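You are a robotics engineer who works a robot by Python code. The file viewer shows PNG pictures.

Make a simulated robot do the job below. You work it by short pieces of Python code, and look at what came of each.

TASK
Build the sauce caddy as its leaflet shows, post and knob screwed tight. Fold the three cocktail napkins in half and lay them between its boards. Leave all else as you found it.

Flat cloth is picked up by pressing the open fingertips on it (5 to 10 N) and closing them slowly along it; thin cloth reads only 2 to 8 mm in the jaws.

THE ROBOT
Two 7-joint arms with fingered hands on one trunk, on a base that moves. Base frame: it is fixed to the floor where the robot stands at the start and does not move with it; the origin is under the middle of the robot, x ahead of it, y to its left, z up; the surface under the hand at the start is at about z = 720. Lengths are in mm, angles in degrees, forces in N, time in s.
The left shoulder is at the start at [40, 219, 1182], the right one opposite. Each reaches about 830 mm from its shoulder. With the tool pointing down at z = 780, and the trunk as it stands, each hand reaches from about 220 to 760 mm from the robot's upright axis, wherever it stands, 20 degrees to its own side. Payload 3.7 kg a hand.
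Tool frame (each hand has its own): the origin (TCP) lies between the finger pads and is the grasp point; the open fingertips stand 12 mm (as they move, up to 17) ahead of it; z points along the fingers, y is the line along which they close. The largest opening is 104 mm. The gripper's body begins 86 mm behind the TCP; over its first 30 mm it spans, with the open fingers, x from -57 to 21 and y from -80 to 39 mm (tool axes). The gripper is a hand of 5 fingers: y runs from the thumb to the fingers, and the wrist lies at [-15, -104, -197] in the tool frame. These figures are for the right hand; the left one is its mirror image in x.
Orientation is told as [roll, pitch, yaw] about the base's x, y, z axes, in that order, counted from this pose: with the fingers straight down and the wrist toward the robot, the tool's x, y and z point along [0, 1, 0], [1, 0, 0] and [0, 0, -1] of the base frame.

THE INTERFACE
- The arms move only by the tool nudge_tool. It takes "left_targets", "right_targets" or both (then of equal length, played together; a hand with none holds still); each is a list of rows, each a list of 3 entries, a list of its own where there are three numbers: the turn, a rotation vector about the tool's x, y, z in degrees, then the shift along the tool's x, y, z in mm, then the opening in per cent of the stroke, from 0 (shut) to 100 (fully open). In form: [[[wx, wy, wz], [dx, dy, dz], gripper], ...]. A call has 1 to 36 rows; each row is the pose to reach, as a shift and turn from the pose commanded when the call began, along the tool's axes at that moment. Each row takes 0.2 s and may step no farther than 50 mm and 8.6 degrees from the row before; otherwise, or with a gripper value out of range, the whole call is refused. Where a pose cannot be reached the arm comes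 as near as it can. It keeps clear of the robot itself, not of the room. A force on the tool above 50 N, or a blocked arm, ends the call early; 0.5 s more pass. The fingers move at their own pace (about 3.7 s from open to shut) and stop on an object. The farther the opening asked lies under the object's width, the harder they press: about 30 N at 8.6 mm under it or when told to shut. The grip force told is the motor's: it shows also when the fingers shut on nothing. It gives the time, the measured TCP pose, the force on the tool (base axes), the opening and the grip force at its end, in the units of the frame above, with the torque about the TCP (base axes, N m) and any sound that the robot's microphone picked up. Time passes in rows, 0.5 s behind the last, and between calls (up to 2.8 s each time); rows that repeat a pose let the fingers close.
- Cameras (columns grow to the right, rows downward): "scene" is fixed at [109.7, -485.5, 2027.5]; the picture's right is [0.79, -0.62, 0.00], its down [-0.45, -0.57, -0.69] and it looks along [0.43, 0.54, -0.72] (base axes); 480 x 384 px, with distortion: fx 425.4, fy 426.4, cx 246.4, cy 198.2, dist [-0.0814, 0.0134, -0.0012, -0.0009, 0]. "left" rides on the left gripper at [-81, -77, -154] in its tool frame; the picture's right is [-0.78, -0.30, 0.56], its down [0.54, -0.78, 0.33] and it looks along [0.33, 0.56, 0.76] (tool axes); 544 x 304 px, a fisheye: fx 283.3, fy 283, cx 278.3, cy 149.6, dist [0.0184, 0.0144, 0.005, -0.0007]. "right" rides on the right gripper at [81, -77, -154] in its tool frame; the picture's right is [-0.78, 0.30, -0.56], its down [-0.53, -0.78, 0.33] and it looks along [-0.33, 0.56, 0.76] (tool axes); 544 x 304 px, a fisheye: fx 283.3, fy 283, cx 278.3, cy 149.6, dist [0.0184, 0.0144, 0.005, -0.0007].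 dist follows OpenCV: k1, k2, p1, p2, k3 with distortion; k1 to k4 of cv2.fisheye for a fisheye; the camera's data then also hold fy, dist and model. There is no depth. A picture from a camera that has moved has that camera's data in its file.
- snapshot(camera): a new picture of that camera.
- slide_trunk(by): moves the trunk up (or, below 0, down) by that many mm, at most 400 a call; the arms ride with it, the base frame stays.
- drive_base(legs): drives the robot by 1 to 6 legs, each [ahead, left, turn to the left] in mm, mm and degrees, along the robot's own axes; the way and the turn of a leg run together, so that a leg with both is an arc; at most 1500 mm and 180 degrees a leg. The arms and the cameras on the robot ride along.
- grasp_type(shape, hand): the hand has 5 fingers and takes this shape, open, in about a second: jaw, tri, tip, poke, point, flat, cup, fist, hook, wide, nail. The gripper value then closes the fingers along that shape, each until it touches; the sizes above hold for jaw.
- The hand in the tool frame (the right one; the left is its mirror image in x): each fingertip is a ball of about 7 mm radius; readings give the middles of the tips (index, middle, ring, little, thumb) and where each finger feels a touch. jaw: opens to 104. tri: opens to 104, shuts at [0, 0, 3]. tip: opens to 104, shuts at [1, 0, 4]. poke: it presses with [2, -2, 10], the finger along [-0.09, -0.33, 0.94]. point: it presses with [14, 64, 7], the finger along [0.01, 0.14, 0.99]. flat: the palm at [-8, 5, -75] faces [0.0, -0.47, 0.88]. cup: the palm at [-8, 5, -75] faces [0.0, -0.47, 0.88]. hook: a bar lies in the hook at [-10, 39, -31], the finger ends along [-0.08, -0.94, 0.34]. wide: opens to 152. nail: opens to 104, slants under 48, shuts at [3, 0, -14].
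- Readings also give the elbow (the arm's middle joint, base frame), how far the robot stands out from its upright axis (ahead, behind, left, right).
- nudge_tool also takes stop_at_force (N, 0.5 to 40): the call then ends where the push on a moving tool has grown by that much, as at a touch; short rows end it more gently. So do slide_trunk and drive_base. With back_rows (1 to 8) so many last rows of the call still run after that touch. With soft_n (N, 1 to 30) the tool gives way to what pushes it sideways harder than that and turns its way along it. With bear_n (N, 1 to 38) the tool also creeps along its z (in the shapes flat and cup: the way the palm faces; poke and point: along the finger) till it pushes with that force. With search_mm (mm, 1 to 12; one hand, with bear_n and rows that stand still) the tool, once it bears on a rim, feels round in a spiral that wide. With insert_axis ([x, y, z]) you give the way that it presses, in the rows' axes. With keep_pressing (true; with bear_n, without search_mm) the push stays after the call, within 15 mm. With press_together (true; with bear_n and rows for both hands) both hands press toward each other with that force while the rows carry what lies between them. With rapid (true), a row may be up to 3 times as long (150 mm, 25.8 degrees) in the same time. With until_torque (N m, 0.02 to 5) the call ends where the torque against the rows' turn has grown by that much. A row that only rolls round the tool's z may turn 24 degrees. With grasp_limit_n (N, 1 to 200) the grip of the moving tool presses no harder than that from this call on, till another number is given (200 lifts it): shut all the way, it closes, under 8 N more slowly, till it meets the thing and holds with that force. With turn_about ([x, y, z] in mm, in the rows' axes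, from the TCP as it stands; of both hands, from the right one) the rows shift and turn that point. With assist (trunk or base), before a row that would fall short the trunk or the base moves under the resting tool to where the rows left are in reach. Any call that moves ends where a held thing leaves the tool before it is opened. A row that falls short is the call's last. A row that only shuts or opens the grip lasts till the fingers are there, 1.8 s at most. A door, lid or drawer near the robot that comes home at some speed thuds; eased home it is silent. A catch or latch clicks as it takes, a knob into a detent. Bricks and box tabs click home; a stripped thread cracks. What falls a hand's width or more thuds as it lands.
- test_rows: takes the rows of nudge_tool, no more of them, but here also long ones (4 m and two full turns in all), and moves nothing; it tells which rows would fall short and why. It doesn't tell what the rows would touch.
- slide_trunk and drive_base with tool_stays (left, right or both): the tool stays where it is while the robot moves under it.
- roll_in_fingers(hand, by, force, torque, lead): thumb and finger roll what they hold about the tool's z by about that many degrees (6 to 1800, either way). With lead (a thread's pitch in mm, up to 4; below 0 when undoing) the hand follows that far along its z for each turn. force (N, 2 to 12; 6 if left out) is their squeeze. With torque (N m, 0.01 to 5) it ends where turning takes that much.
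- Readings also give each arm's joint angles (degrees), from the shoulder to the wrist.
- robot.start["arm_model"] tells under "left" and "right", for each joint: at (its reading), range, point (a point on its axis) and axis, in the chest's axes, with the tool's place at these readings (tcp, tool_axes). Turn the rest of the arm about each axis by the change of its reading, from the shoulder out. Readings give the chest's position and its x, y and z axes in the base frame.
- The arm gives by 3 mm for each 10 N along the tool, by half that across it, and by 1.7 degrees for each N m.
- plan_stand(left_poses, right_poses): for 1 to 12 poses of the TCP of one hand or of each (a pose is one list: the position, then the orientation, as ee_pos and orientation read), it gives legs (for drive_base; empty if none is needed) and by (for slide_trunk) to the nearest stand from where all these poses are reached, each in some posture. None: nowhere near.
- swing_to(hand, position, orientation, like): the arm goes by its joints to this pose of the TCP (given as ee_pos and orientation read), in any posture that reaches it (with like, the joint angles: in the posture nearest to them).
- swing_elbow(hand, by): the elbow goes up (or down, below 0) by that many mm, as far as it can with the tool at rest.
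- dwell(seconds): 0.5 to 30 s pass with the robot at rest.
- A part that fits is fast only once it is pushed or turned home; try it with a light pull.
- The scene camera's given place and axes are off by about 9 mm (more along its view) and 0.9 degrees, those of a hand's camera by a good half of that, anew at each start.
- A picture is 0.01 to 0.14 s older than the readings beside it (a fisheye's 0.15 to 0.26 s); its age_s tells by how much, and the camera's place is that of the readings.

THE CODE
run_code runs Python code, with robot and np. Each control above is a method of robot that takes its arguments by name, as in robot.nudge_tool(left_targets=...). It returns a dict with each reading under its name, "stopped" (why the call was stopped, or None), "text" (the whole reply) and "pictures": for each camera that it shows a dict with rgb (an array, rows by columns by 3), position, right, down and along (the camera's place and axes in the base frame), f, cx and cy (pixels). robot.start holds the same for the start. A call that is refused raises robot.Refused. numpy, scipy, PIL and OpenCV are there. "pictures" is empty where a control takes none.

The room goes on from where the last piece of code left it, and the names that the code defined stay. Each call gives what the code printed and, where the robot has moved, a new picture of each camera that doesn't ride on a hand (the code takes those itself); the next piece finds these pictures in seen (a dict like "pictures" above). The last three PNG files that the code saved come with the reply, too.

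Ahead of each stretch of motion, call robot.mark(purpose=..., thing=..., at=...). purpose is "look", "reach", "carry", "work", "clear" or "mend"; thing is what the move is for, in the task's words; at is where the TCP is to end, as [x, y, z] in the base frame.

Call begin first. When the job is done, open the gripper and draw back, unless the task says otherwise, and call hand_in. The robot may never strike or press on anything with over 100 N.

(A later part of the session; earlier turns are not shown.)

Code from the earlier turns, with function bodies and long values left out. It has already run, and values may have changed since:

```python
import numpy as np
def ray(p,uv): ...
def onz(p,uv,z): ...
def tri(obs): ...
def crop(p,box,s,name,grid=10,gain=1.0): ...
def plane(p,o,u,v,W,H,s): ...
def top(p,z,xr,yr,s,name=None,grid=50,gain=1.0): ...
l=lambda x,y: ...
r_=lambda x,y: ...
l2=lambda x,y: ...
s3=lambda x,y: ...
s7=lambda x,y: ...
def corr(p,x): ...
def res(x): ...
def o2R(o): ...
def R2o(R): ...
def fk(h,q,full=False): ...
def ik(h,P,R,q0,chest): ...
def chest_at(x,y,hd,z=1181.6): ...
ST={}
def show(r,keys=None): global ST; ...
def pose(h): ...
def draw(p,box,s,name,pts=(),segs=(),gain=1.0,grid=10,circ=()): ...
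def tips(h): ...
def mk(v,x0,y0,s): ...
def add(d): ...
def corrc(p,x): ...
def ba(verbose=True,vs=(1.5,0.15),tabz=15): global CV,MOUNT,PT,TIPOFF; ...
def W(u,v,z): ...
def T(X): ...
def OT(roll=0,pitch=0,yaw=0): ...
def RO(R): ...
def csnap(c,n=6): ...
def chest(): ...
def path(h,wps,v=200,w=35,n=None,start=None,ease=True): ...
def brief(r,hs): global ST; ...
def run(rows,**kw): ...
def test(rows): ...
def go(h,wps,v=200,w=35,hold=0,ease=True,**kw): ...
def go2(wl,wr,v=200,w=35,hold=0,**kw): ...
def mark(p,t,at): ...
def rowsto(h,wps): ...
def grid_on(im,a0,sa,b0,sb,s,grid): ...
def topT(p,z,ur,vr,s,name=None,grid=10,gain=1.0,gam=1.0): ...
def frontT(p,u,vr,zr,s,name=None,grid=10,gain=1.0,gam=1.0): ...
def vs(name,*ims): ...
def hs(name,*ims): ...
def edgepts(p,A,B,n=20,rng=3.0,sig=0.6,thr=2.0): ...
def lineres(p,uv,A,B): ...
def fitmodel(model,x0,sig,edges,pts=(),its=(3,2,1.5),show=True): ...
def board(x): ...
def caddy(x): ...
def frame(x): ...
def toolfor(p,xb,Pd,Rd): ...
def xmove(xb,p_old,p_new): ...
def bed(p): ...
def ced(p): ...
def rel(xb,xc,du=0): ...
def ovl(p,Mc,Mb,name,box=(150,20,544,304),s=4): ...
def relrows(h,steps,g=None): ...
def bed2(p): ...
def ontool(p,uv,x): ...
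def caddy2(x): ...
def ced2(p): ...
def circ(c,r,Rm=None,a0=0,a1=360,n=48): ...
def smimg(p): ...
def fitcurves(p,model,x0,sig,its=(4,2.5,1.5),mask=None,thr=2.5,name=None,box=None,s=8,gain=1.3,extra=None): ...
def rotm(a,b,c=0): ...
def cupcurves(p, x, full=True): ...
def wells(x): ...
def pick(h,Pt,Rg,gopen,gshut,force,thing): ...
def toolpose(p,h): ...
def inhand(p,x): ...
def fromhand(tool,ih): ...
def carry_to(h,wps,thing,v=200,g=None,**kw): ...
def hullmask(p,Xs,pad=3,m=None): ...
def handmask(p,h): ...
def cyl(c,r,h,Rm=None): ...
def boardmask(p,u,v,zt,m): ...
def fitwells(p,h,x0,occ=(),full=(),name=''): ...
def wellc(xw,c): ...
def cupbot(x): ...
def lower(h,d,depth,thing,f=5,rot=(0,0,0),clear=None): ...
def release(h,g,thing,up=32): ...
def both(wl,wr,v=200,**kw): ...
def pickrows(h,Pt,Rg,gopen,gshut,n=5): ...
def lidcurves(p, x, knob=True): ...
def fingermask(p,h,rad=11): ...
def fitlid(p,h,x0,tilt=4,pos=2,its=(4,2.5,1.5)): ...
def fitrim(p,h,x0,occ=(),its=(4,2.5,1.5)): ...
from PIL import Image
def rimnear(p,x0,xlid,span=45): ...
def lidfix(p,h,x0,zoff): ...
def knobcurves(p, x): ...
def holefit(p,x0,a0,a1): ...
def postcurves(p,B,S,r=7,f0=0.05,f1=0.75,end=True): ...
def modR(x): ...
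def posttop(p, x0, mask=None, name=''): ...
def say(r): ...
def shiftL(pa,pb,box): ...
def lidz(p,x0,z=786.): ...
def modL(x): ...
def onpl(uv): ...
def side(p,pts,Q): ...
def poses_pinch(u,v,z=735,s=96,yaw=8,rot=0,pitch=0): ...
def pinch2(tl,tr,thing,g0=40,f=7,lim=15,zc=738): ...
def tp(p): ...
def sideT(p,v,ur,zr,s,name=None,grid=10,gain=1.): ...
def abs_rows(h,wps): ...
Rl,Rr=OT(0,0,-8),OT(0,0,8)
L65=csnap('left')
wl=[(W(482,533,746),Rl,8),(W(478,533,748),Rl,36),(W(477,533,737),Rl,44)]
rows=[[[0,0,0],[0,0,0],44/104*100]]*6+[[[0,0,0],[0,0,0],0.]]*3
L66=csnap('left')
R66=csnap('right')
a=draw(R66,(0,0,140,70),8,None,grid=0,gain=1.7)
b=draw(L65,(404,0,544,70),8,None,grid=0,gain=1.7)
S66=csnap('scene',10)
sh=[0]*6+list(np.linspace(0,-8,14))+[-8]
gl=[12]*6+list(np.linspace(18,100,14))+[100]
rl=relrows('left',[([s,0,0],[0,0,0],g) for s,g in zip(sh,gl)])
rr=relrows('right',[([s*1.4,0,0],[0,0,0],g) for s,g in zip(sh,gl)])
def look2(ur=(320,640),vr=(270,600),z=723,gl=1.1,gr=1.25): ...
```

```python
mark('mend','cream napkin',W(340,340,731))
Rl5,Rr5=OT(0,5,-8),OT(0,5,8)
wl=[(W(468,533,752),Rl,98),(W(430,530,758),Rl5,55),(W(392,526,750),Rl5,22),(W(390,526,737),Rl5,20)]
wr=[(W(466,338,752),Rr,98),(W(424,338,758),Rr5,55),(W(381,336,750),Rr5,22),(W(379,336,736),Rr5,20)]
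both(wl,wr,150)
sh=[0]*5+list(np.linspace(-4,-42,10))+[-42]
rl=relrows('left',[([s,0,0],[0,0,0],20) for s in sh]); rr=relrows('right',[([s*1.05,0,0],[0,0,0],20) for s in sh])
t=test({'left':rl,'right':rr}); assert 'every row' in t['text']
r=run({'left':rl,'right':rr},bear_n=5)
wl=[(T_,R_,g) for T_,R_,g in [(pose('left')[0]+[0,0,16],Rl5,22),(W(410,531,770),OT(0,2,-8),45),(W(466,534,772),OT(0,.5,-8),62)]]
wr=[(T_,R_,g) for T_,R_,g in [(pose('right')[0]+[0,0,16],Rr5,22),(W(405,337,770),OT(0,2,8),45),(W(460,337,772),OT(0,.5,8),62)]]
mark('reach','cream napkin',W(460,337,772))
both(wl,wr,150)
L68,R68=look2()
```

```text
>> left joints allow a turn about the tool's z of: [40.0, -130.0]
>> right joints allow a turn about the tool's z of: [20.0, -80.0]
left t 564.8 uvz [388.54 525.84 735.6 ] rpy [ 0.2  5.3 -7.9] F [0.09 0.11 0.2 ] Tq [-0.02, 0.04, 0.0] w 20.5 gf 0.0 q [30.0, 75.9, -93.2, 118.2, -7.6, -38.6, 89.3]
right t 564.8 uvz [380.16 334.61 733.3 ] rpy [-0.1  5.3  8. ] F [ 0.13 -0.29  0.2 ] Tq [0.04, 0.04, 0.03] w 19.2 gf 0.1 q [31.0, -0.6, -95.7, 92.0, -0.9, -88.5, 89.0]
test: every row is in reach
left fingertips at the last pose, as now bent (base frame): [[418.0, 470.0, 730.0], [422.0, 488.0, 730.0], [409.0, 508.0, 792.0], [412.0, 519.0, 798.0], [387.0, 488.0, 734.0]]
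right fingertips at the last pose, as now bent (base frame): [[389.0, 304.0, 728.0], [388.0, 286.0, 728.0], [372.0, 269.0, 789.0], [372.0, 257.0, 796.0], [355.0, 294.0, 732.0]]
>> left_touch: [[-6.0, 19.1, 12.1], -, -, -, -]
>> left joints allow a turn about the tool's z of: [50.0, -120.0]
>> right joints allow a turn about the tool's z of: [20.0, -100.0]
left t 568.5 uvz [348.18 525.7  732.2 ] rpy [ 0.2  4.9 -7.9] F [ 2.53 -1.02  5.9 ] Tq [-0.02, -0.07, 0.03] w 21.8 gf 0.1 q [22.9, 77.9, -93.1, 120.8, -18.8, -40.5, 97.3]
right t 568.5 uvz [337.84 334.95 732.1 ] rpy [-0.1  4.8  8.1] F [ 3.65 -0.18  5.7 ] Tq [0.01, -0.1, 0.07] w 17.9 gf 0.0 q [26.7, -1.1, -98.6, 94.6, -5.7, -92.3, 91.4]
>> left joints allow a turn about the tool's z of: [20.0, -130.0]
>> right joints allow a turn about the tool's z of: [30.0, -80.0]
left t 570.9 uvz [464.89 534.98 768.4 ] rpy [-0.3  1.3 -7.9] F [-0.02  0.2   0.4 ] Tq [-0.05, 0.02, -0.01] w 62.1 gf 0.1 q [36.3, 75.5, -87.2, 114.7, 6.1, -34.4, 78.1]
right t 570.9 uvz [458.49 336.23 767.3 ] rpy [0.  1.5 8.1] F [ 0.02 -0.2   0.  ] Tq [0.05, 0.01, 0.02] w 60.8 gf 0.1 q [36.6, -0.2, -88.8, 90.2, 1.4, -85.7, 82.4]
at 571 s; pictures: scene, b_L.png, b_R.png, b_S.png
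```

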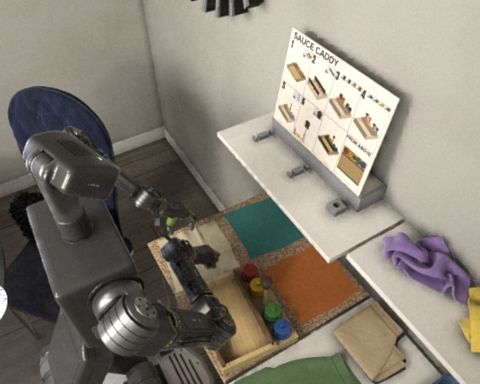

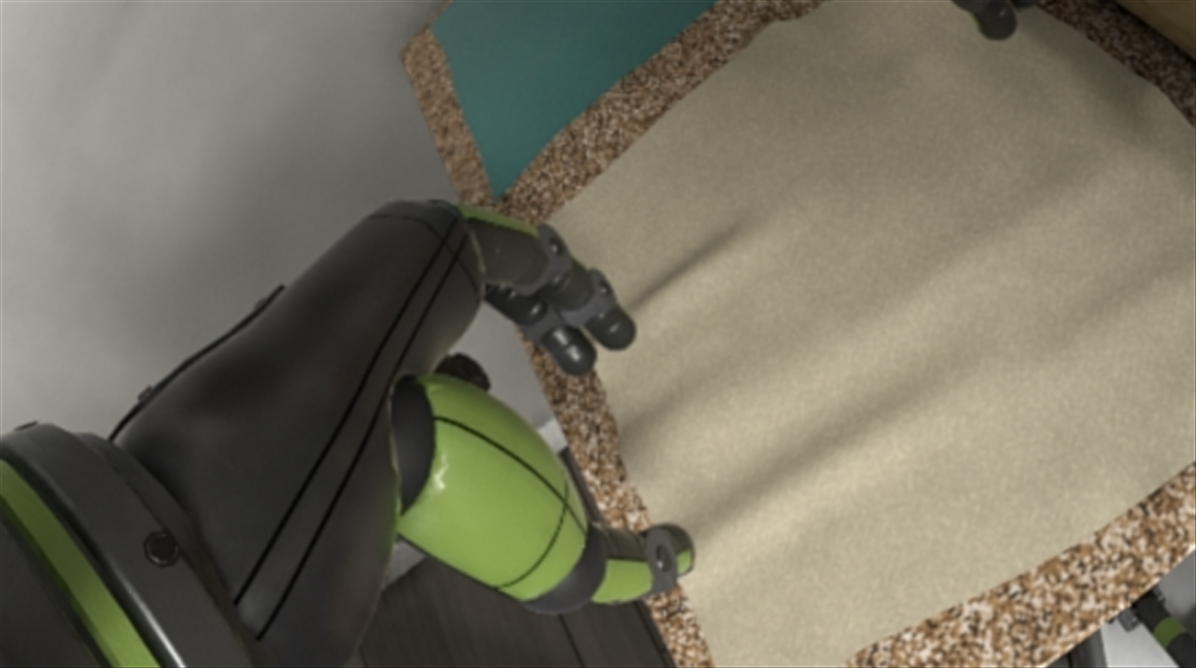

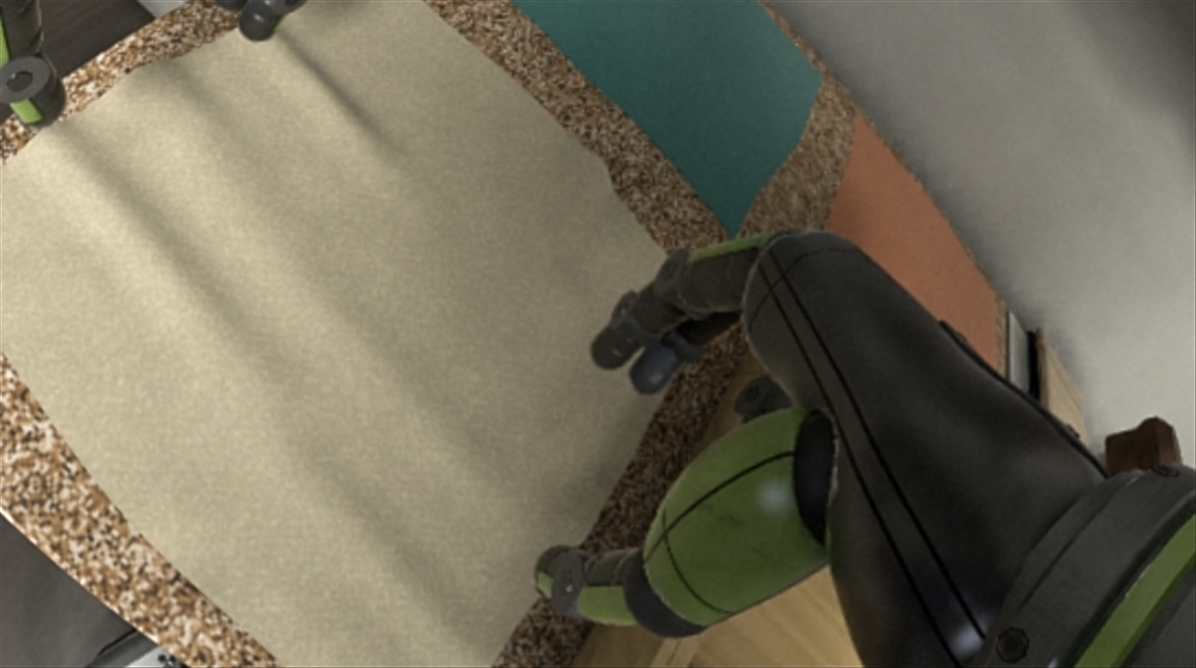

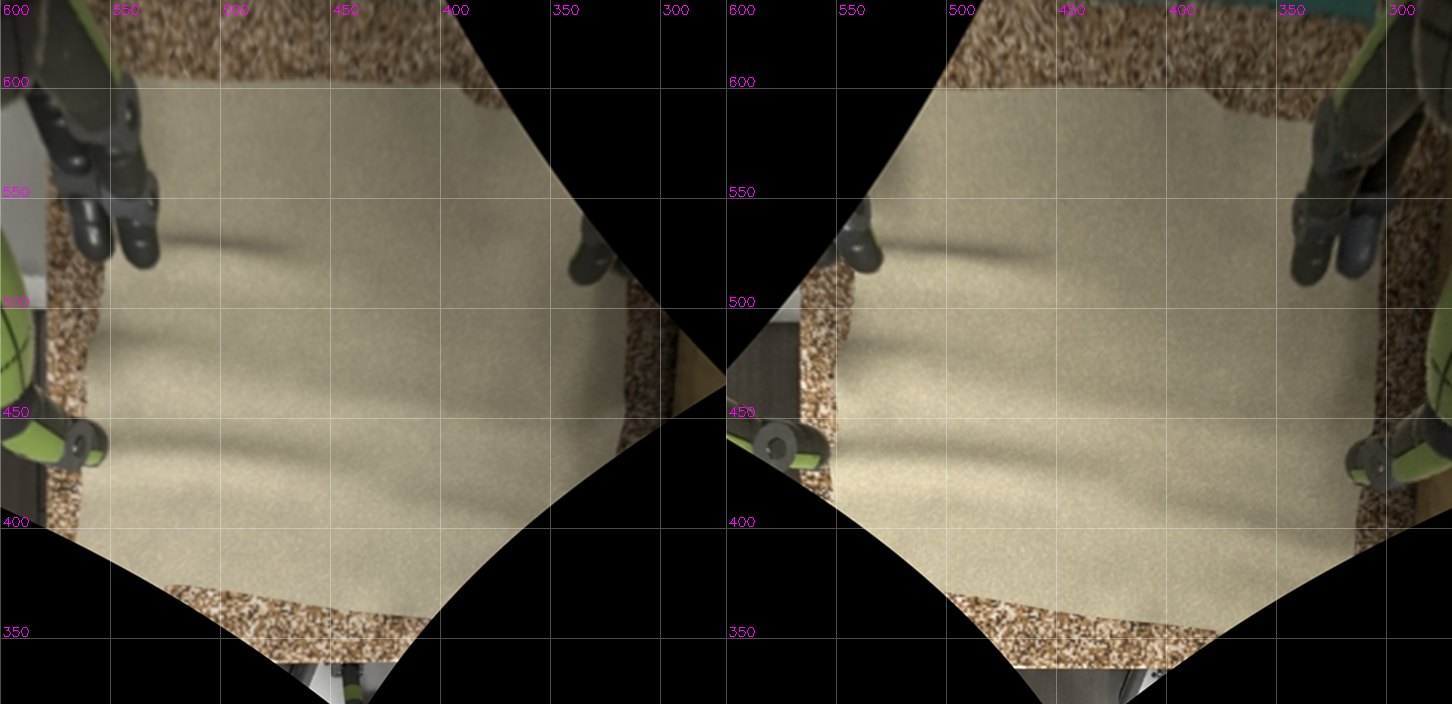

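```python
r=robot.dwell(seconds=0.5); brief(r,['left','right'])
L68=csnap('left'); R68=csnap('right'); S68=csnap('scene',10)
a=topT(L68,723,(320,640),(270,600),2.2,None,grid=20,gain=1.1); b=topT(R68,723,(320,640),(270,600),2.2,None,grid=20,gain=1.25); Image.fromarray(np.hstack([a,b])).save('b_S.png')
topT(S68,723,(320,640),(270,600),2.2,'b_L.png',grid=20,gain=1.0)
```

```text
>> left_mean force: [0.08, 0.21, 0.44]
>> right_mean force: [0.07, -0.26, 0.07]
left t 571.4 uvz [464.69 534.96 768.4 ] rpy [-0.3  1.2 -7.9] F [0.18 0.22 0.3 ] Tq [-0.04, 0.05, -0.01] w 62.1 gf 0.1 q [36.2, 75.5, -87.2, 114.7, 6.0, -34.5, 78.2]
right t 571.4 uvz [458.28 336.3  767.4 ] rpy [0.  1.5 8.1] F [ 0.21 -0.08  0.  ] Tq [0.02, 0.04, 0.01] w 60.8 gf 0.0 q [36.6, -0.2, -88.8, 90.2, 1.4, -85.7, 82.5]
at 571 s; pictures: scene, b_S.png, b_L.png
```

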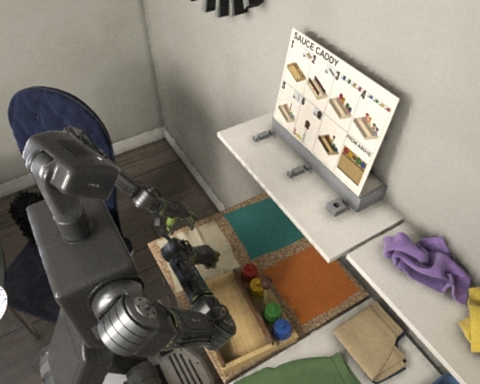

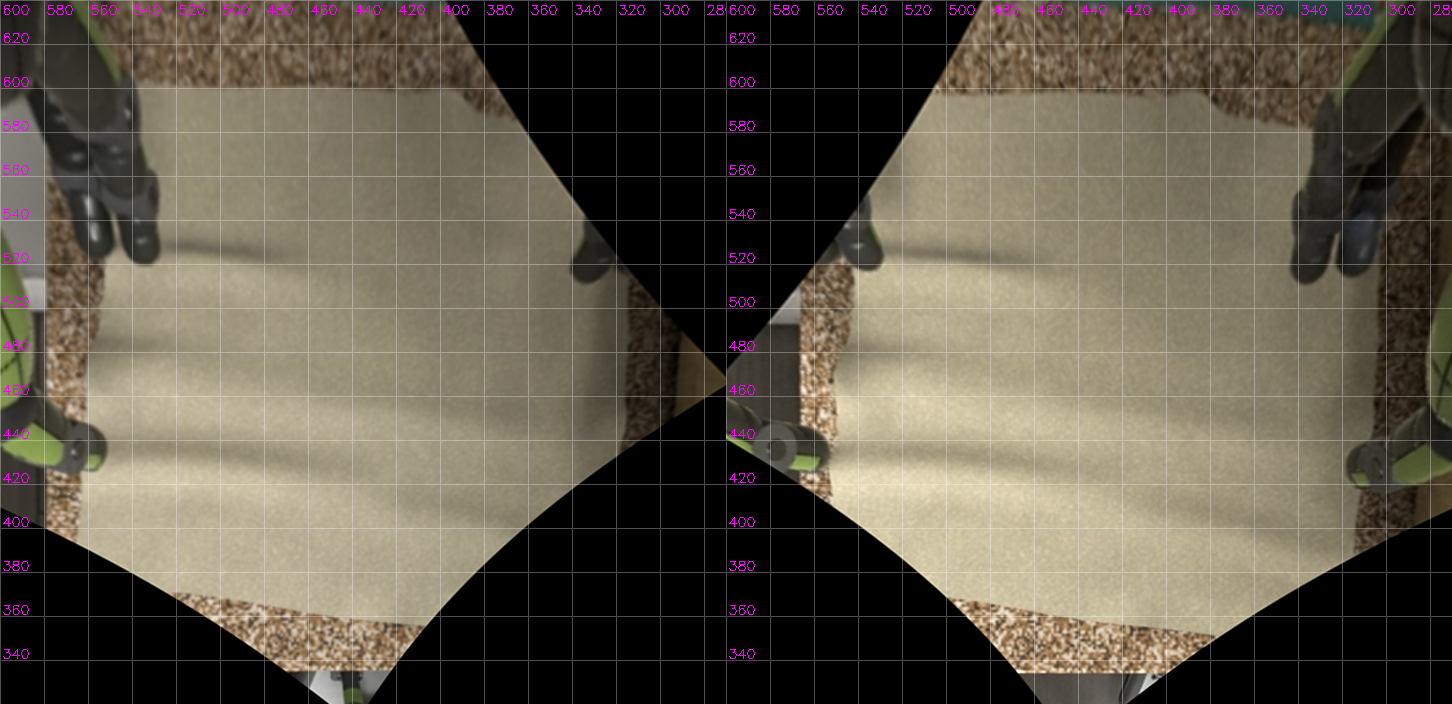

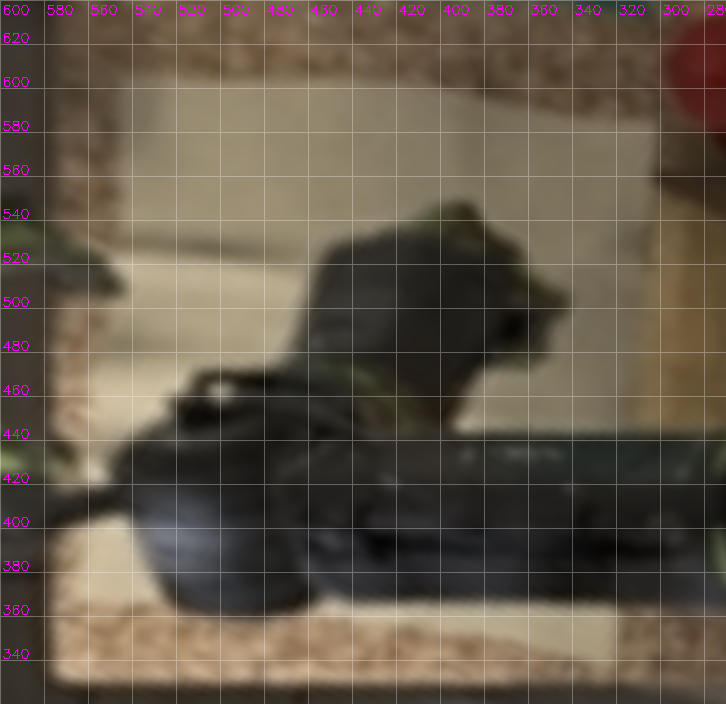

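```python
def pinch2(tl,tr,thing,g0=62,f=7,lim=12,zc=736):
    mark('reach',thing,W(tr[0],tr[1],zc-6))
    w={}
    for h,t in (('left',tl),('right',tr)):
        R=t[2]; w[h]=[(W(t[0],t[1],zc+14),R,g0),(W(t[0],t[1],zc),R,g0)]
    both(w['left'],w['right'],110)
    rows=[[[0,0,0],[0,0,0],g/104*100] for g in [g0]*7+[0,0,0]]
    mark('work',thing,W(tr[0],tr[1],zc-6))
    r=run({'left':rows,'right':rows},bear_n=f,grasp_limit_n=lim); print(ST['left_fingertips'],ST['right_fingertips']); return r
r=pinch2((486,526,OT(0,1,-15)),(463.5,336,OT(0,1,5)),'cream napkin')
L69,R69=look2()
```

```text
>> left joints allow a turn about the tool's z of: [40.0, -150.0]
>> right joints allow a turn about the tool's z of: [20.0, -80.0]
left t 572.8 uvz [486.14 525.36 736.2 ] rpy [  0.1   0.7 -15.2] F [ 0.41 -0.05  0.4 ] Tq [0.01, 0.08, 0.0] w 62.1 gf 0.1 q [37.0, 69.5, -88.2, 105.6, 7.3, -27.5, 70.7]
right t 572.8 uvz [464.5  336.52 736.  ] rpy [0.1 0.4 5.1] F [ 0.07 -0.6   0.1 ] Tq [0.09, 0.03, 0.04] w 60.8 gf 0.0 q [35.0, -1.6, -90.4, 83.5, -1.7, -82.0, 86.8]
>> left_mean force: [1.01, -0.35, 6.12]
>> right_mean force: [1.39, -1.15, 6.05]
>> left joints allow a turn about the tool's z of: [300.0, -150.0]
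>> right joints allow a turn about the tool's z of: [20.0, -80.0]
left t 578.5 uvz [488.1  524.98 730.4 ] rpy [  0.1   0.2 -15.1] F [ 3.09 -1.45  5.3 ] Tq [-0.1, -0.08, 0.03] w 24.6 gf 11.8 q [35.5, 68.8, -87.1, 104.2, 5.4, -26.6, 72.0]
right t 578.5 uvz [466.8  337.49 728.1 ] rpy [0.2 0.2 4.9] F [3.6  0.22 5.4 ] Tq [0.1, -0.11, 0.01] w 19.8 gf 11.7 q [34.3, -2.1, -90.3, 81.4, -2.5, -80.4, 87.0]
[[-7.1, 23.3, 2.7], [9.6, 22.4, 1.5], [24.6, -7.2, -63.2], [36.1, -6.4, -68.6], [-2.1, 2.7, -2.7]] [[7.2, 17.1, 3.0], [-9.5, 19.3, 2.2], [-24.8, -5.0, -64.2], [-36.4, -4.8, -69.5], [1.9, 1.4, -2.8]]
at 579 s; pictures: scene, b_L.png, b_R.png, b_S.png
```

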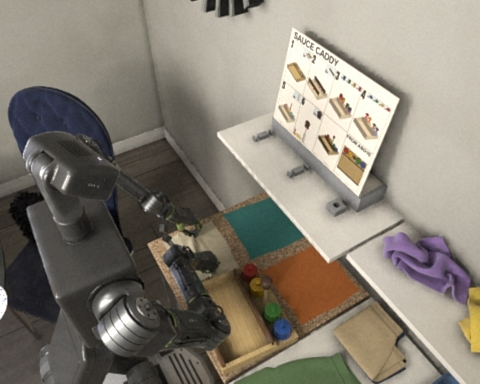

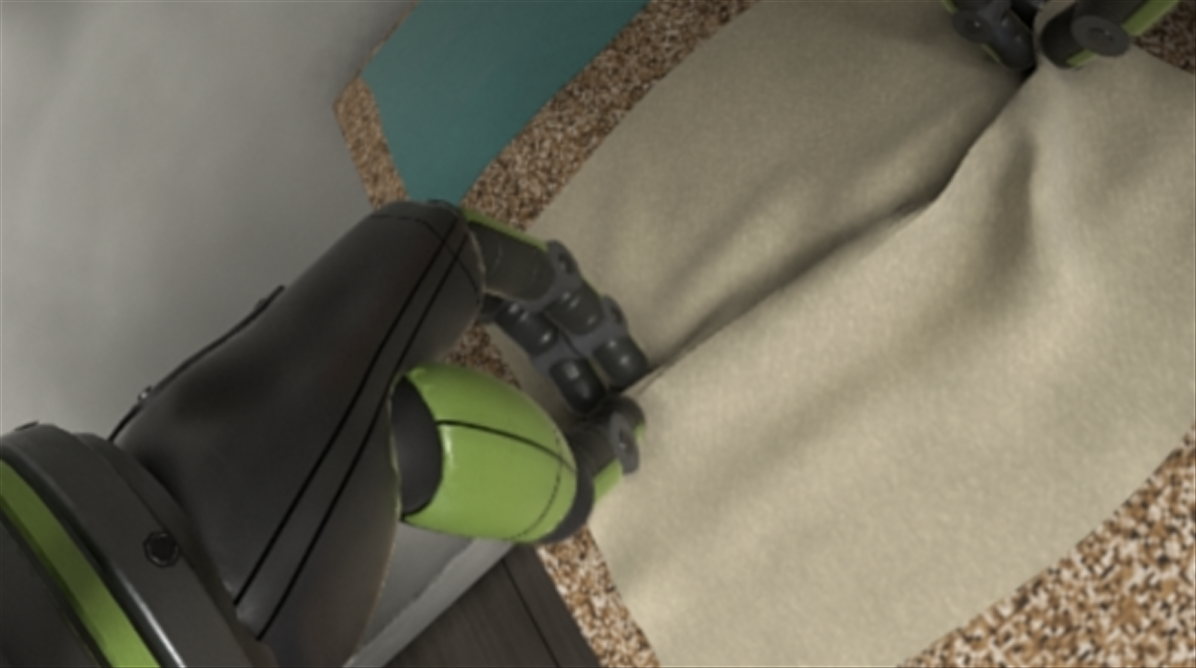

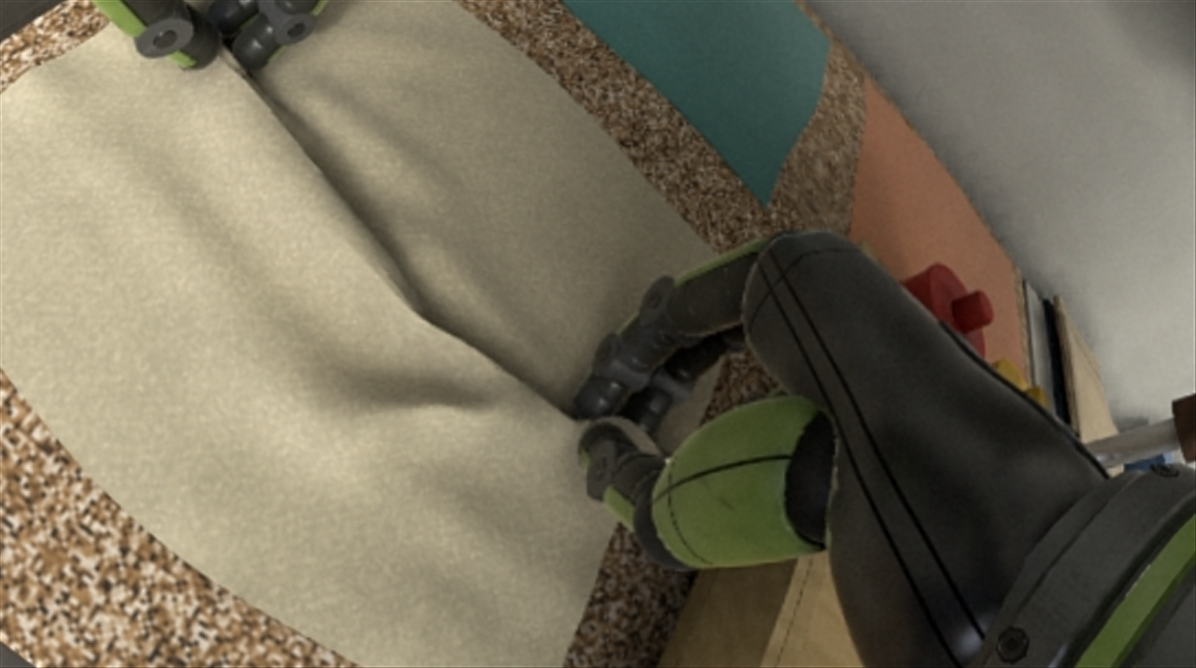

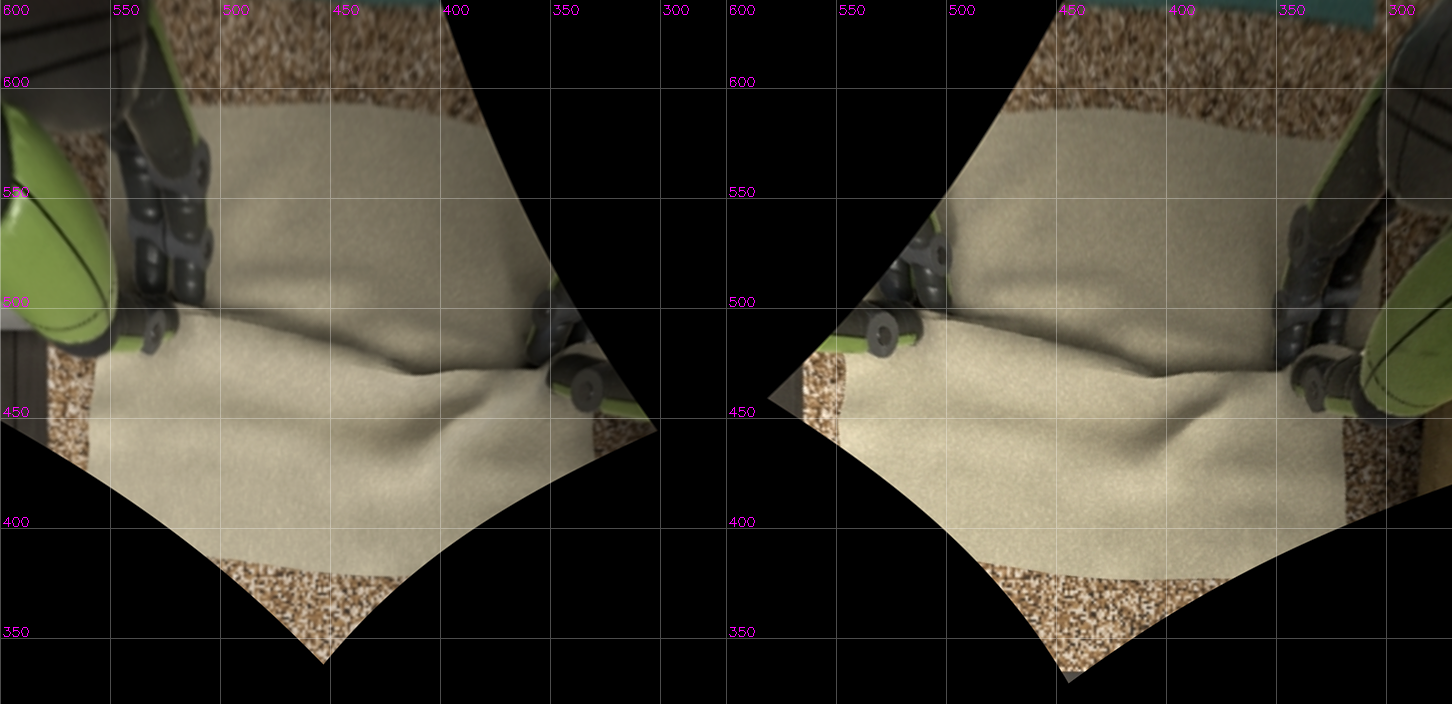

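```python
L69=csnap('left',8); R69=csnap('right',8)
a=draw(L69,(235,140,345,250),6,None,grid=0,gain=1.5); b=draw(R69,(220,145,330,255),6,None,grid=0,gain=2.0); Image.fromarray(np.hstack([a,b])).save('b_L.png')
a=draw(R69,(20,0,160,70),8,None,grid=0,gain=1.7); b=draw(L69,(404,0,544,70),8,None,grid=0,gain=1.7); Image.fromarray(np.vstack([a,b])).save('b_R.png')
S69=csnap('scene',10); topT(S69,723,(320,640),(270,600),2.6,'b_S.png',grid=20,gain=1.0)
```

```text
at 579 s; pictures: b_L.png, b_R.png, b_S.png
```

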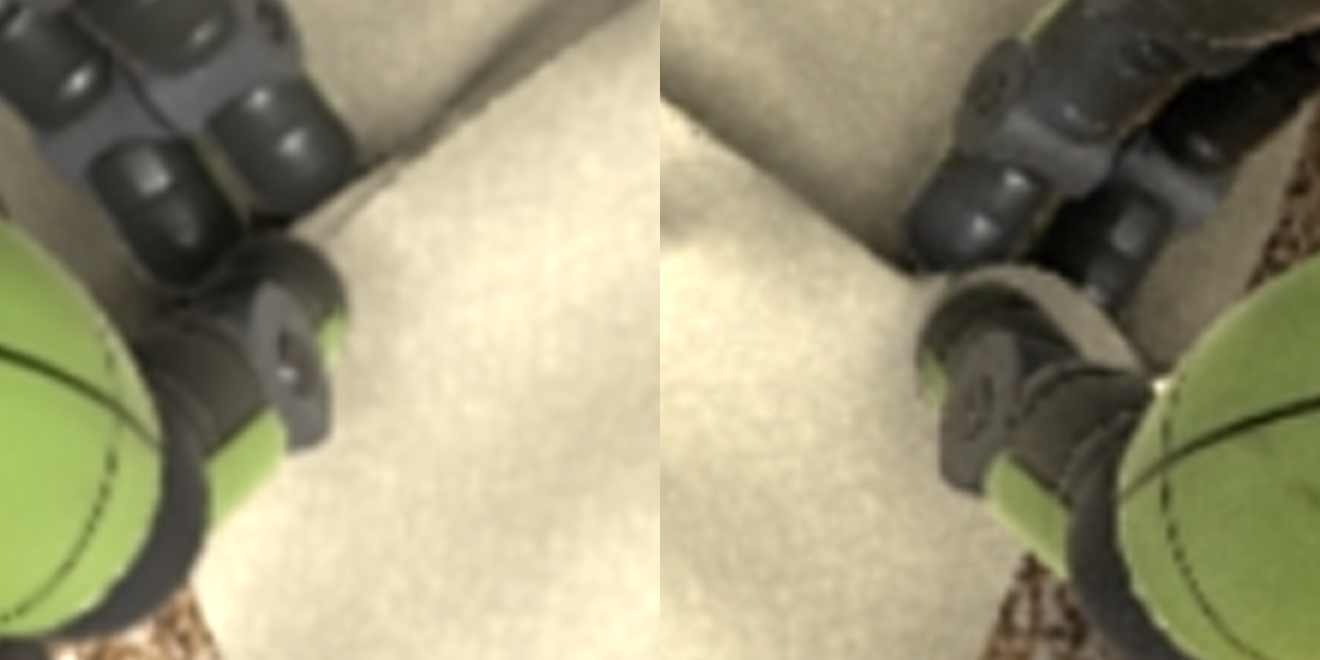

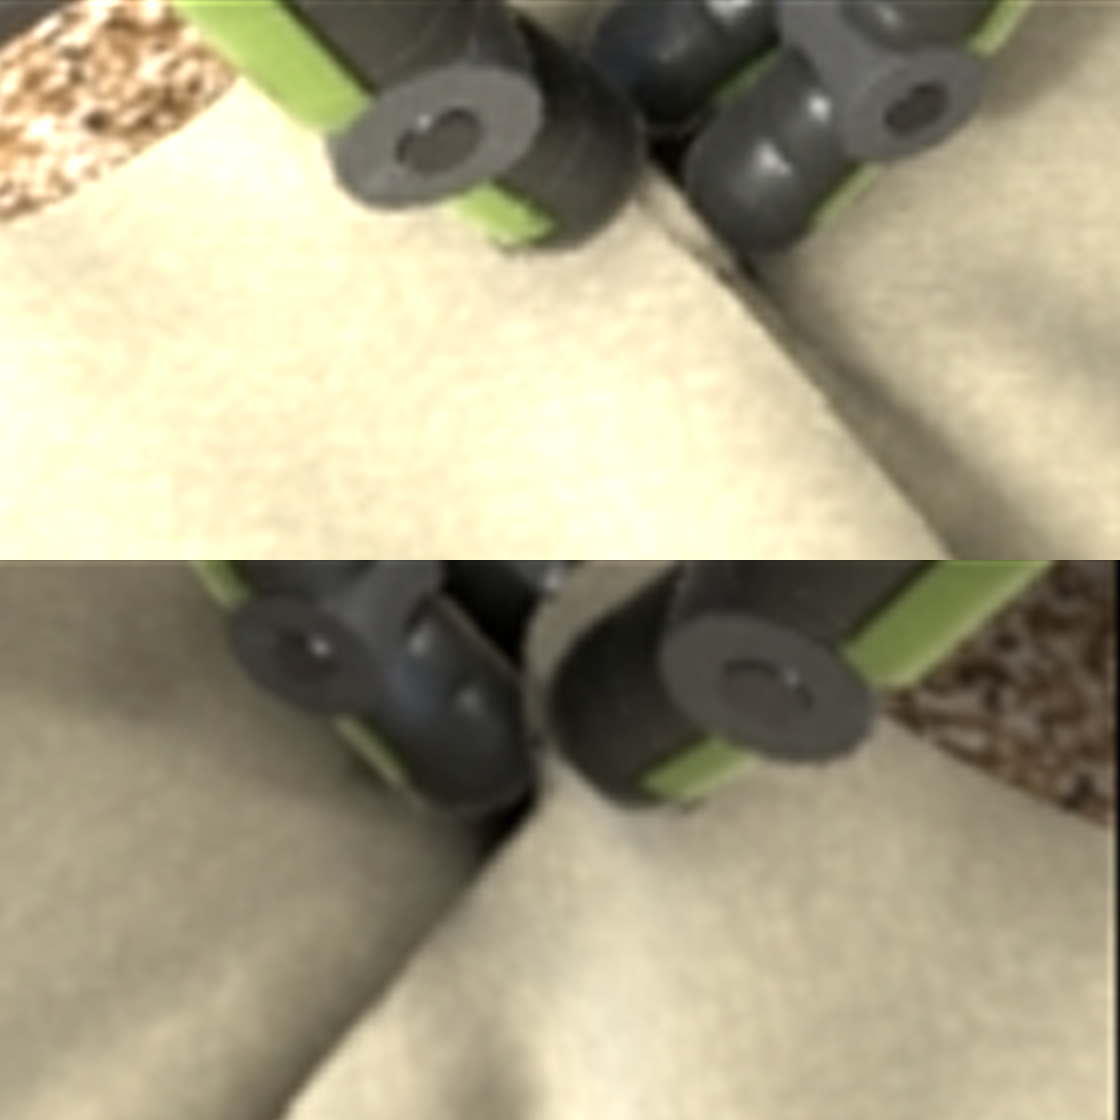

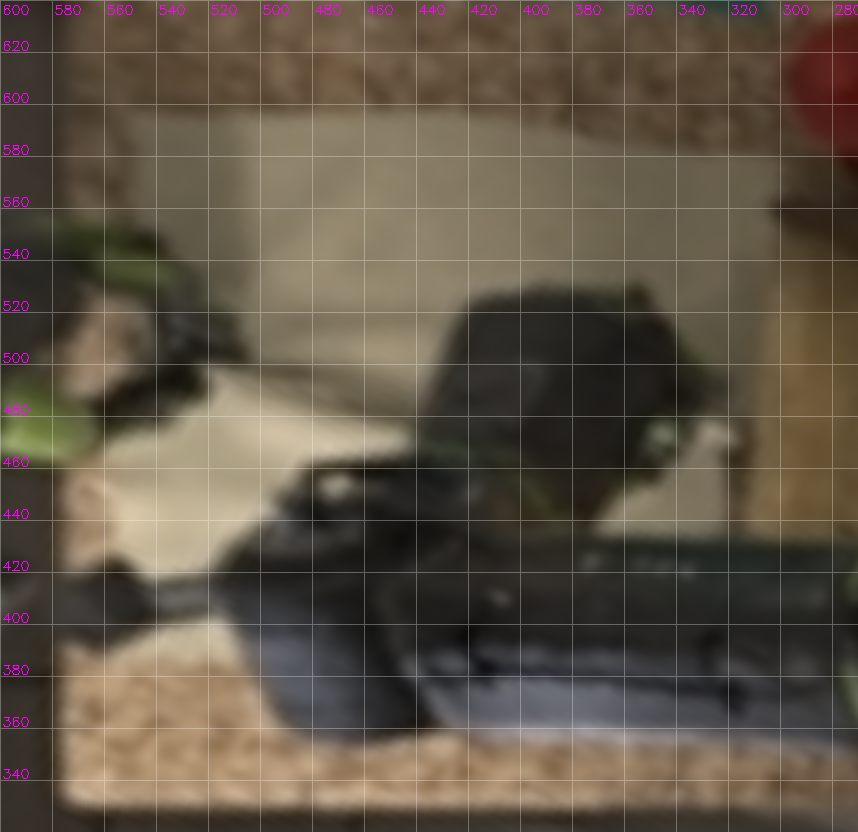

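```python
rows=[[[0,0,0],[0,0,0],0.]]*4
r=run({'left':rows,'right':rows},bear_n=3,grasp_limit_n=20); print(ST['left_fingertips'],ST['right_fingertips'])
mark('carry','cream napkin',pose('right')[0]+[0,0,32])
st=[([0,0,z],[0,0,0],0) for z in (4,10,18,26,32,32)]
r=run({'left':relrows('left',st),'right':relrows('right',st)}); print(ST['left_fingertips'],ST['right_fingertips'])
L70,R70=look2()
```

```text
>> left_mean force: [0.78, -0.64, 4.88]
>> right_mean force: [2.13, -0.56, 3.81]
>> left joints allow a turn about the tool's z of: [300.0, -150.0]
>> right joints allow a turn about the tool's z of: [20.0, -80.0]
left t 580.4 uvz [486.04 525.35 731.2 ] rpy [  0.1   0.6 -15.1] F [-0.42 -0.75  5.4 ] Tq [-0.04, 0.0, -0.01] w 10.9 gf 20.2 q [35.9, 68.9, -87.5, 104.5, 6.2, -26.9, 71.3]
right t 580.4 uvz [464.12 337.18 729.1 ] rpy [0.1 0.6 5. ] F [1.01 0.82 2.  ] Tq [0.07, 0.02, 0.04] w 12.5 gf 20.2 q [34.3, -2.0, -90.2, 81.8, -2.1, -80.8, 86.6]
[[-8.1, 19.6, 3.7], [9.3, 18.8, 2.6], [25.0, -3.7, -64.8], [36.3, -5.8, -69.0], [-2.4, 7.0, -1.9]] [[9.7, 13.8, 3.4], [-8.6, 15.5, 2.3], [-25.2, -3.9, -65.4], [-36.4, -4.8, -69.5], [-0.6, 3.0, -1.9]]
>> left joints allow a turn about the tool's z of: [20.0, -140.0]
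>> right joints allow a turn about the tool's z of: [20.0, -80.0]
left t 581.9 uvz [486.29 525.78 761.2 ] rpy [  0.2   0.7 -15.1] F [ 0.02 -0.2   0.4 ] Tq [0.0, 0.04, 0.01] w 9.0 gf 19.6 q [39.3, 72.6, -88.1, 110.0, 11.8, -29.2, 67.4]
right t 581.9 uvz [463.8  336.44 759.3 ] rpy [0.  0.7 5. ] F [ 0.11 -0.09 -0.1 ] Tq [0.05, 0.03, 0.03] w 10.6 gf 20.2 q [35.5, -1.3, -88.3, 87.6, -0.7, -85.9, 84.5]
[[-7.9, 13.7, 3.0], [9.1, 13.4, 1.6], [25.0, -3.7, -64.8], [36.3, -5.8, -69.0], [-1.0, 11.1, -2.8]] [[8.6, 13.0, 4.2], [-8.6, 15.5, 2.3], [-25.2, -3.9, -65.4], [-36.4, -4.8, -69.5], [-0.3, 3.2, -1.2]]
at 582 s; pictures: scene, b_L.png, b_R.png, b_S.png
```

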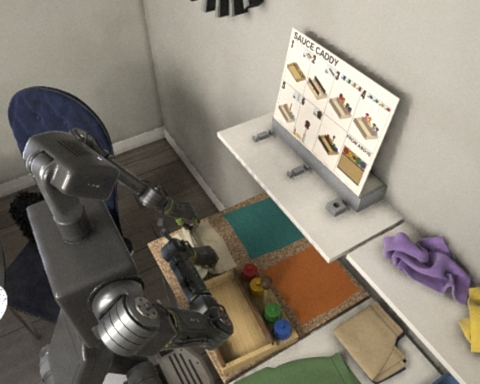

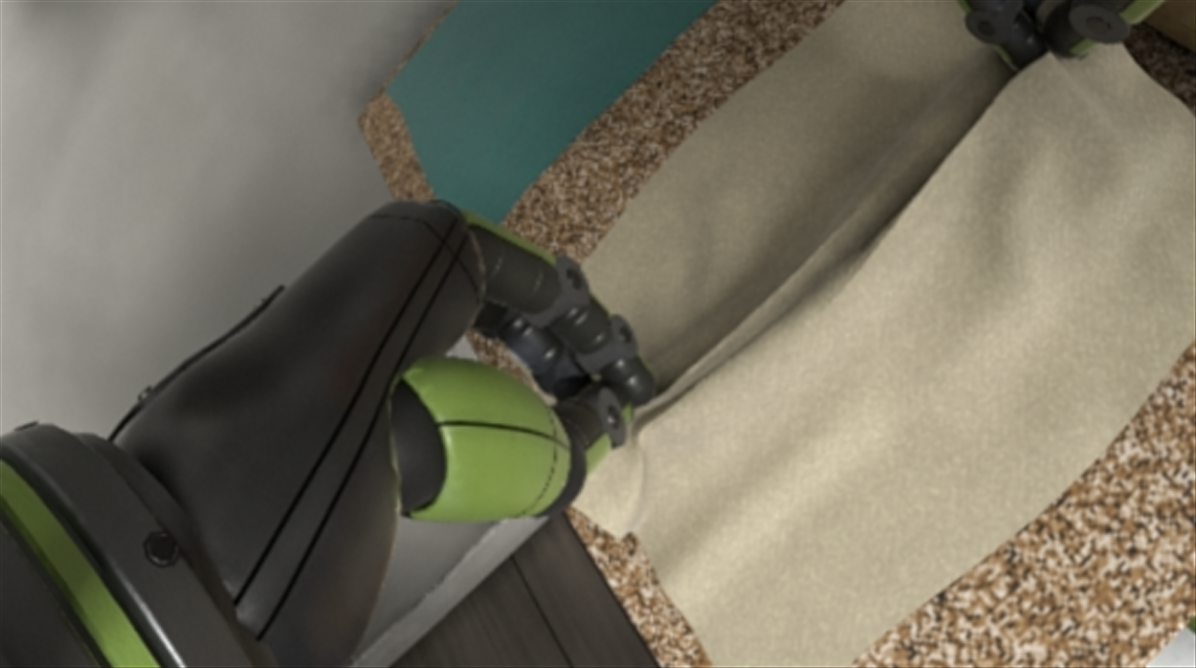

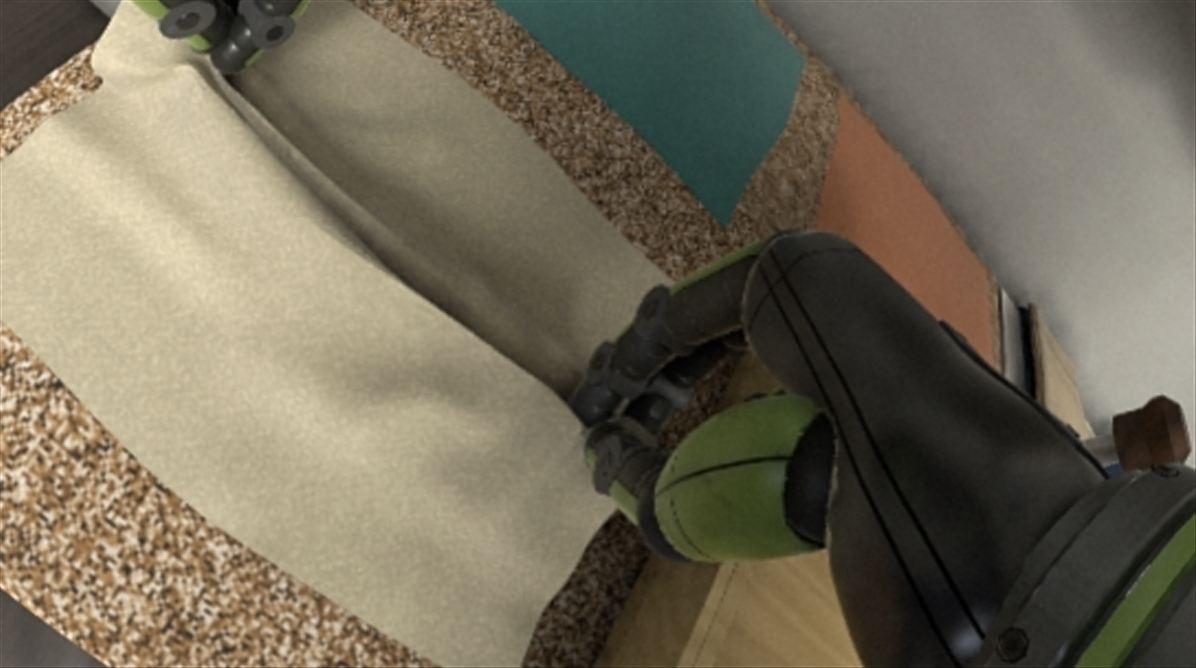

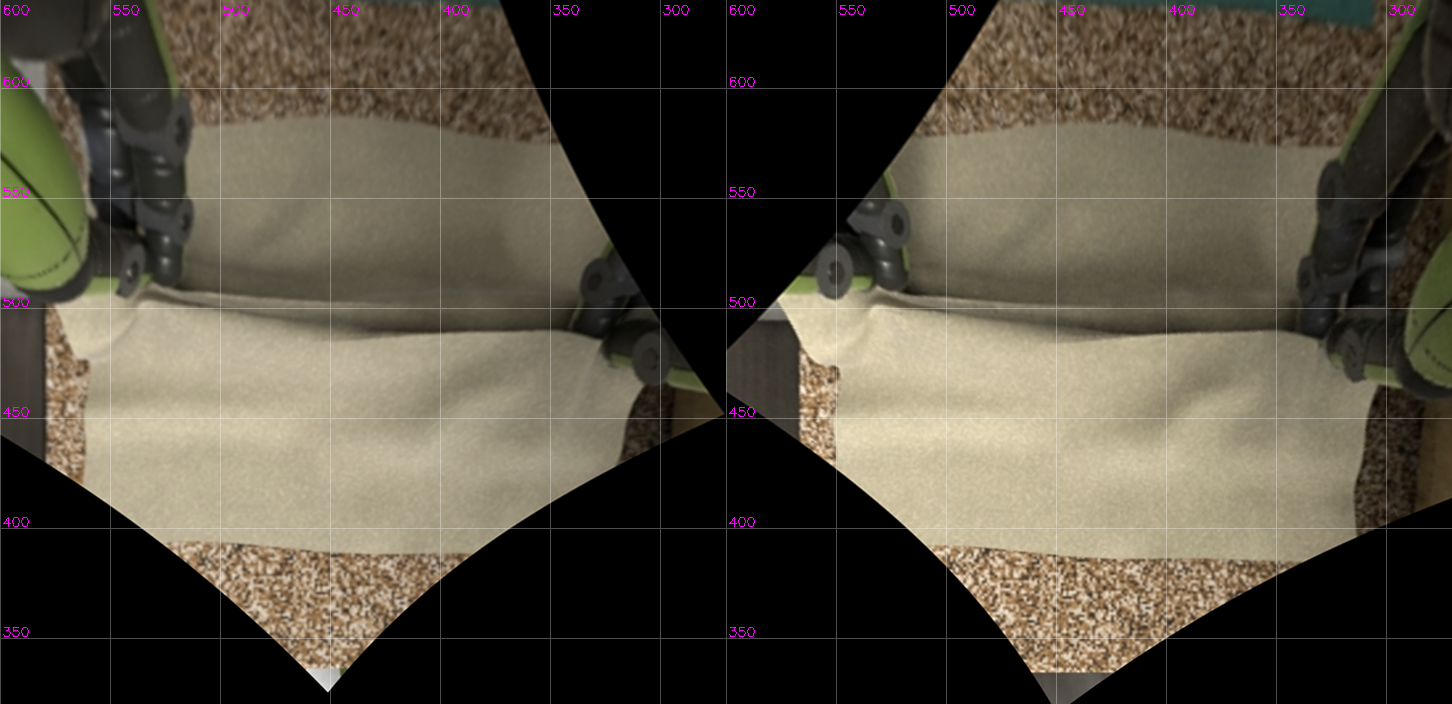

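```python
mark('carry','cream napkin',W(455,300,885))
wl=[(W(484,524,800),OT(0,1,-14),0),(W(470,512,860),OT(0,2,-13),0),(W(462,492,885),OT(0,3,-12),0)]
wr=[(W(464,335,800),OT(0,1,5),0),(W(456,321,860),OT(0,2,6),0),(W(450,301,885),OT(0,3,6),0)]
r=both(wl,wr,110,grasp_limit_n=12); print(ST['left_fingertips'],ST['right_fingertips'])
r=robot.dwell(seconds=0.5); brief(r,[])
L71=csnap('left'); R71=csnap('right'); S71=csnap('scene',10)
draw(L71,(0,0,544,304),2.4,'b_L.png',grid=0,gain=1.1); draw(R71,(0,0,544,304),2.4,'b_R.png',grid=0,gain=1.25); draw(S71,(130,190,290,330),7,'b_S.png',grid=0,gain=1.1)
```

```text
>> left joints allow a turn about the tool's z of: [220.0, -110.0]
>> right joints allow a turn about the tool's z of: [10.0, -250.0]
left t 584.4 uvz [461.78 492.24 884.9 ] rpy [ -0.3   3.2 -12.3] F [ 0.15 -0.39  0.3 ] Tq [0.02, 0.04, 0.01] w 6.4 gf 11.6 q [50.0, 82.3, -83.2, 133.6, 32.0, -48.8, 59.3]
right t 584.4 uvz [449.8  300.89 885.8 ] rpy [0.  2.8 5.9] F [ 0.2   0.02 -0.1 ] Tq [0.04, 0.02, 0.01] w 8.0 gf 11.5 q [41.8, 2.9, -80.0, 111.9, 9.0, -107.0, 78.4]
[[-9.9, 15.3, 4.0], [8.6, 12.1, 1.9], [25.0, -3.7, -64.8], [36.3, -5.8, -69.0], [-0.9, 10.4, -2.6]] [[8.6, 13.0, 4.2], [-8.7, 16.0, 2.6], [-25.2, -3.9, -65.4], [-36.4, -4.8, -69.5], [-0.3, 3.2, -1.2]]
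>> left_mean force: [0.07, -0.5, 0.29]
>> right_mean force: [0.13, 0.03, -0.08]
at 586 s; pictures: scene, b_L.png, b_R.png, b_S.png
```

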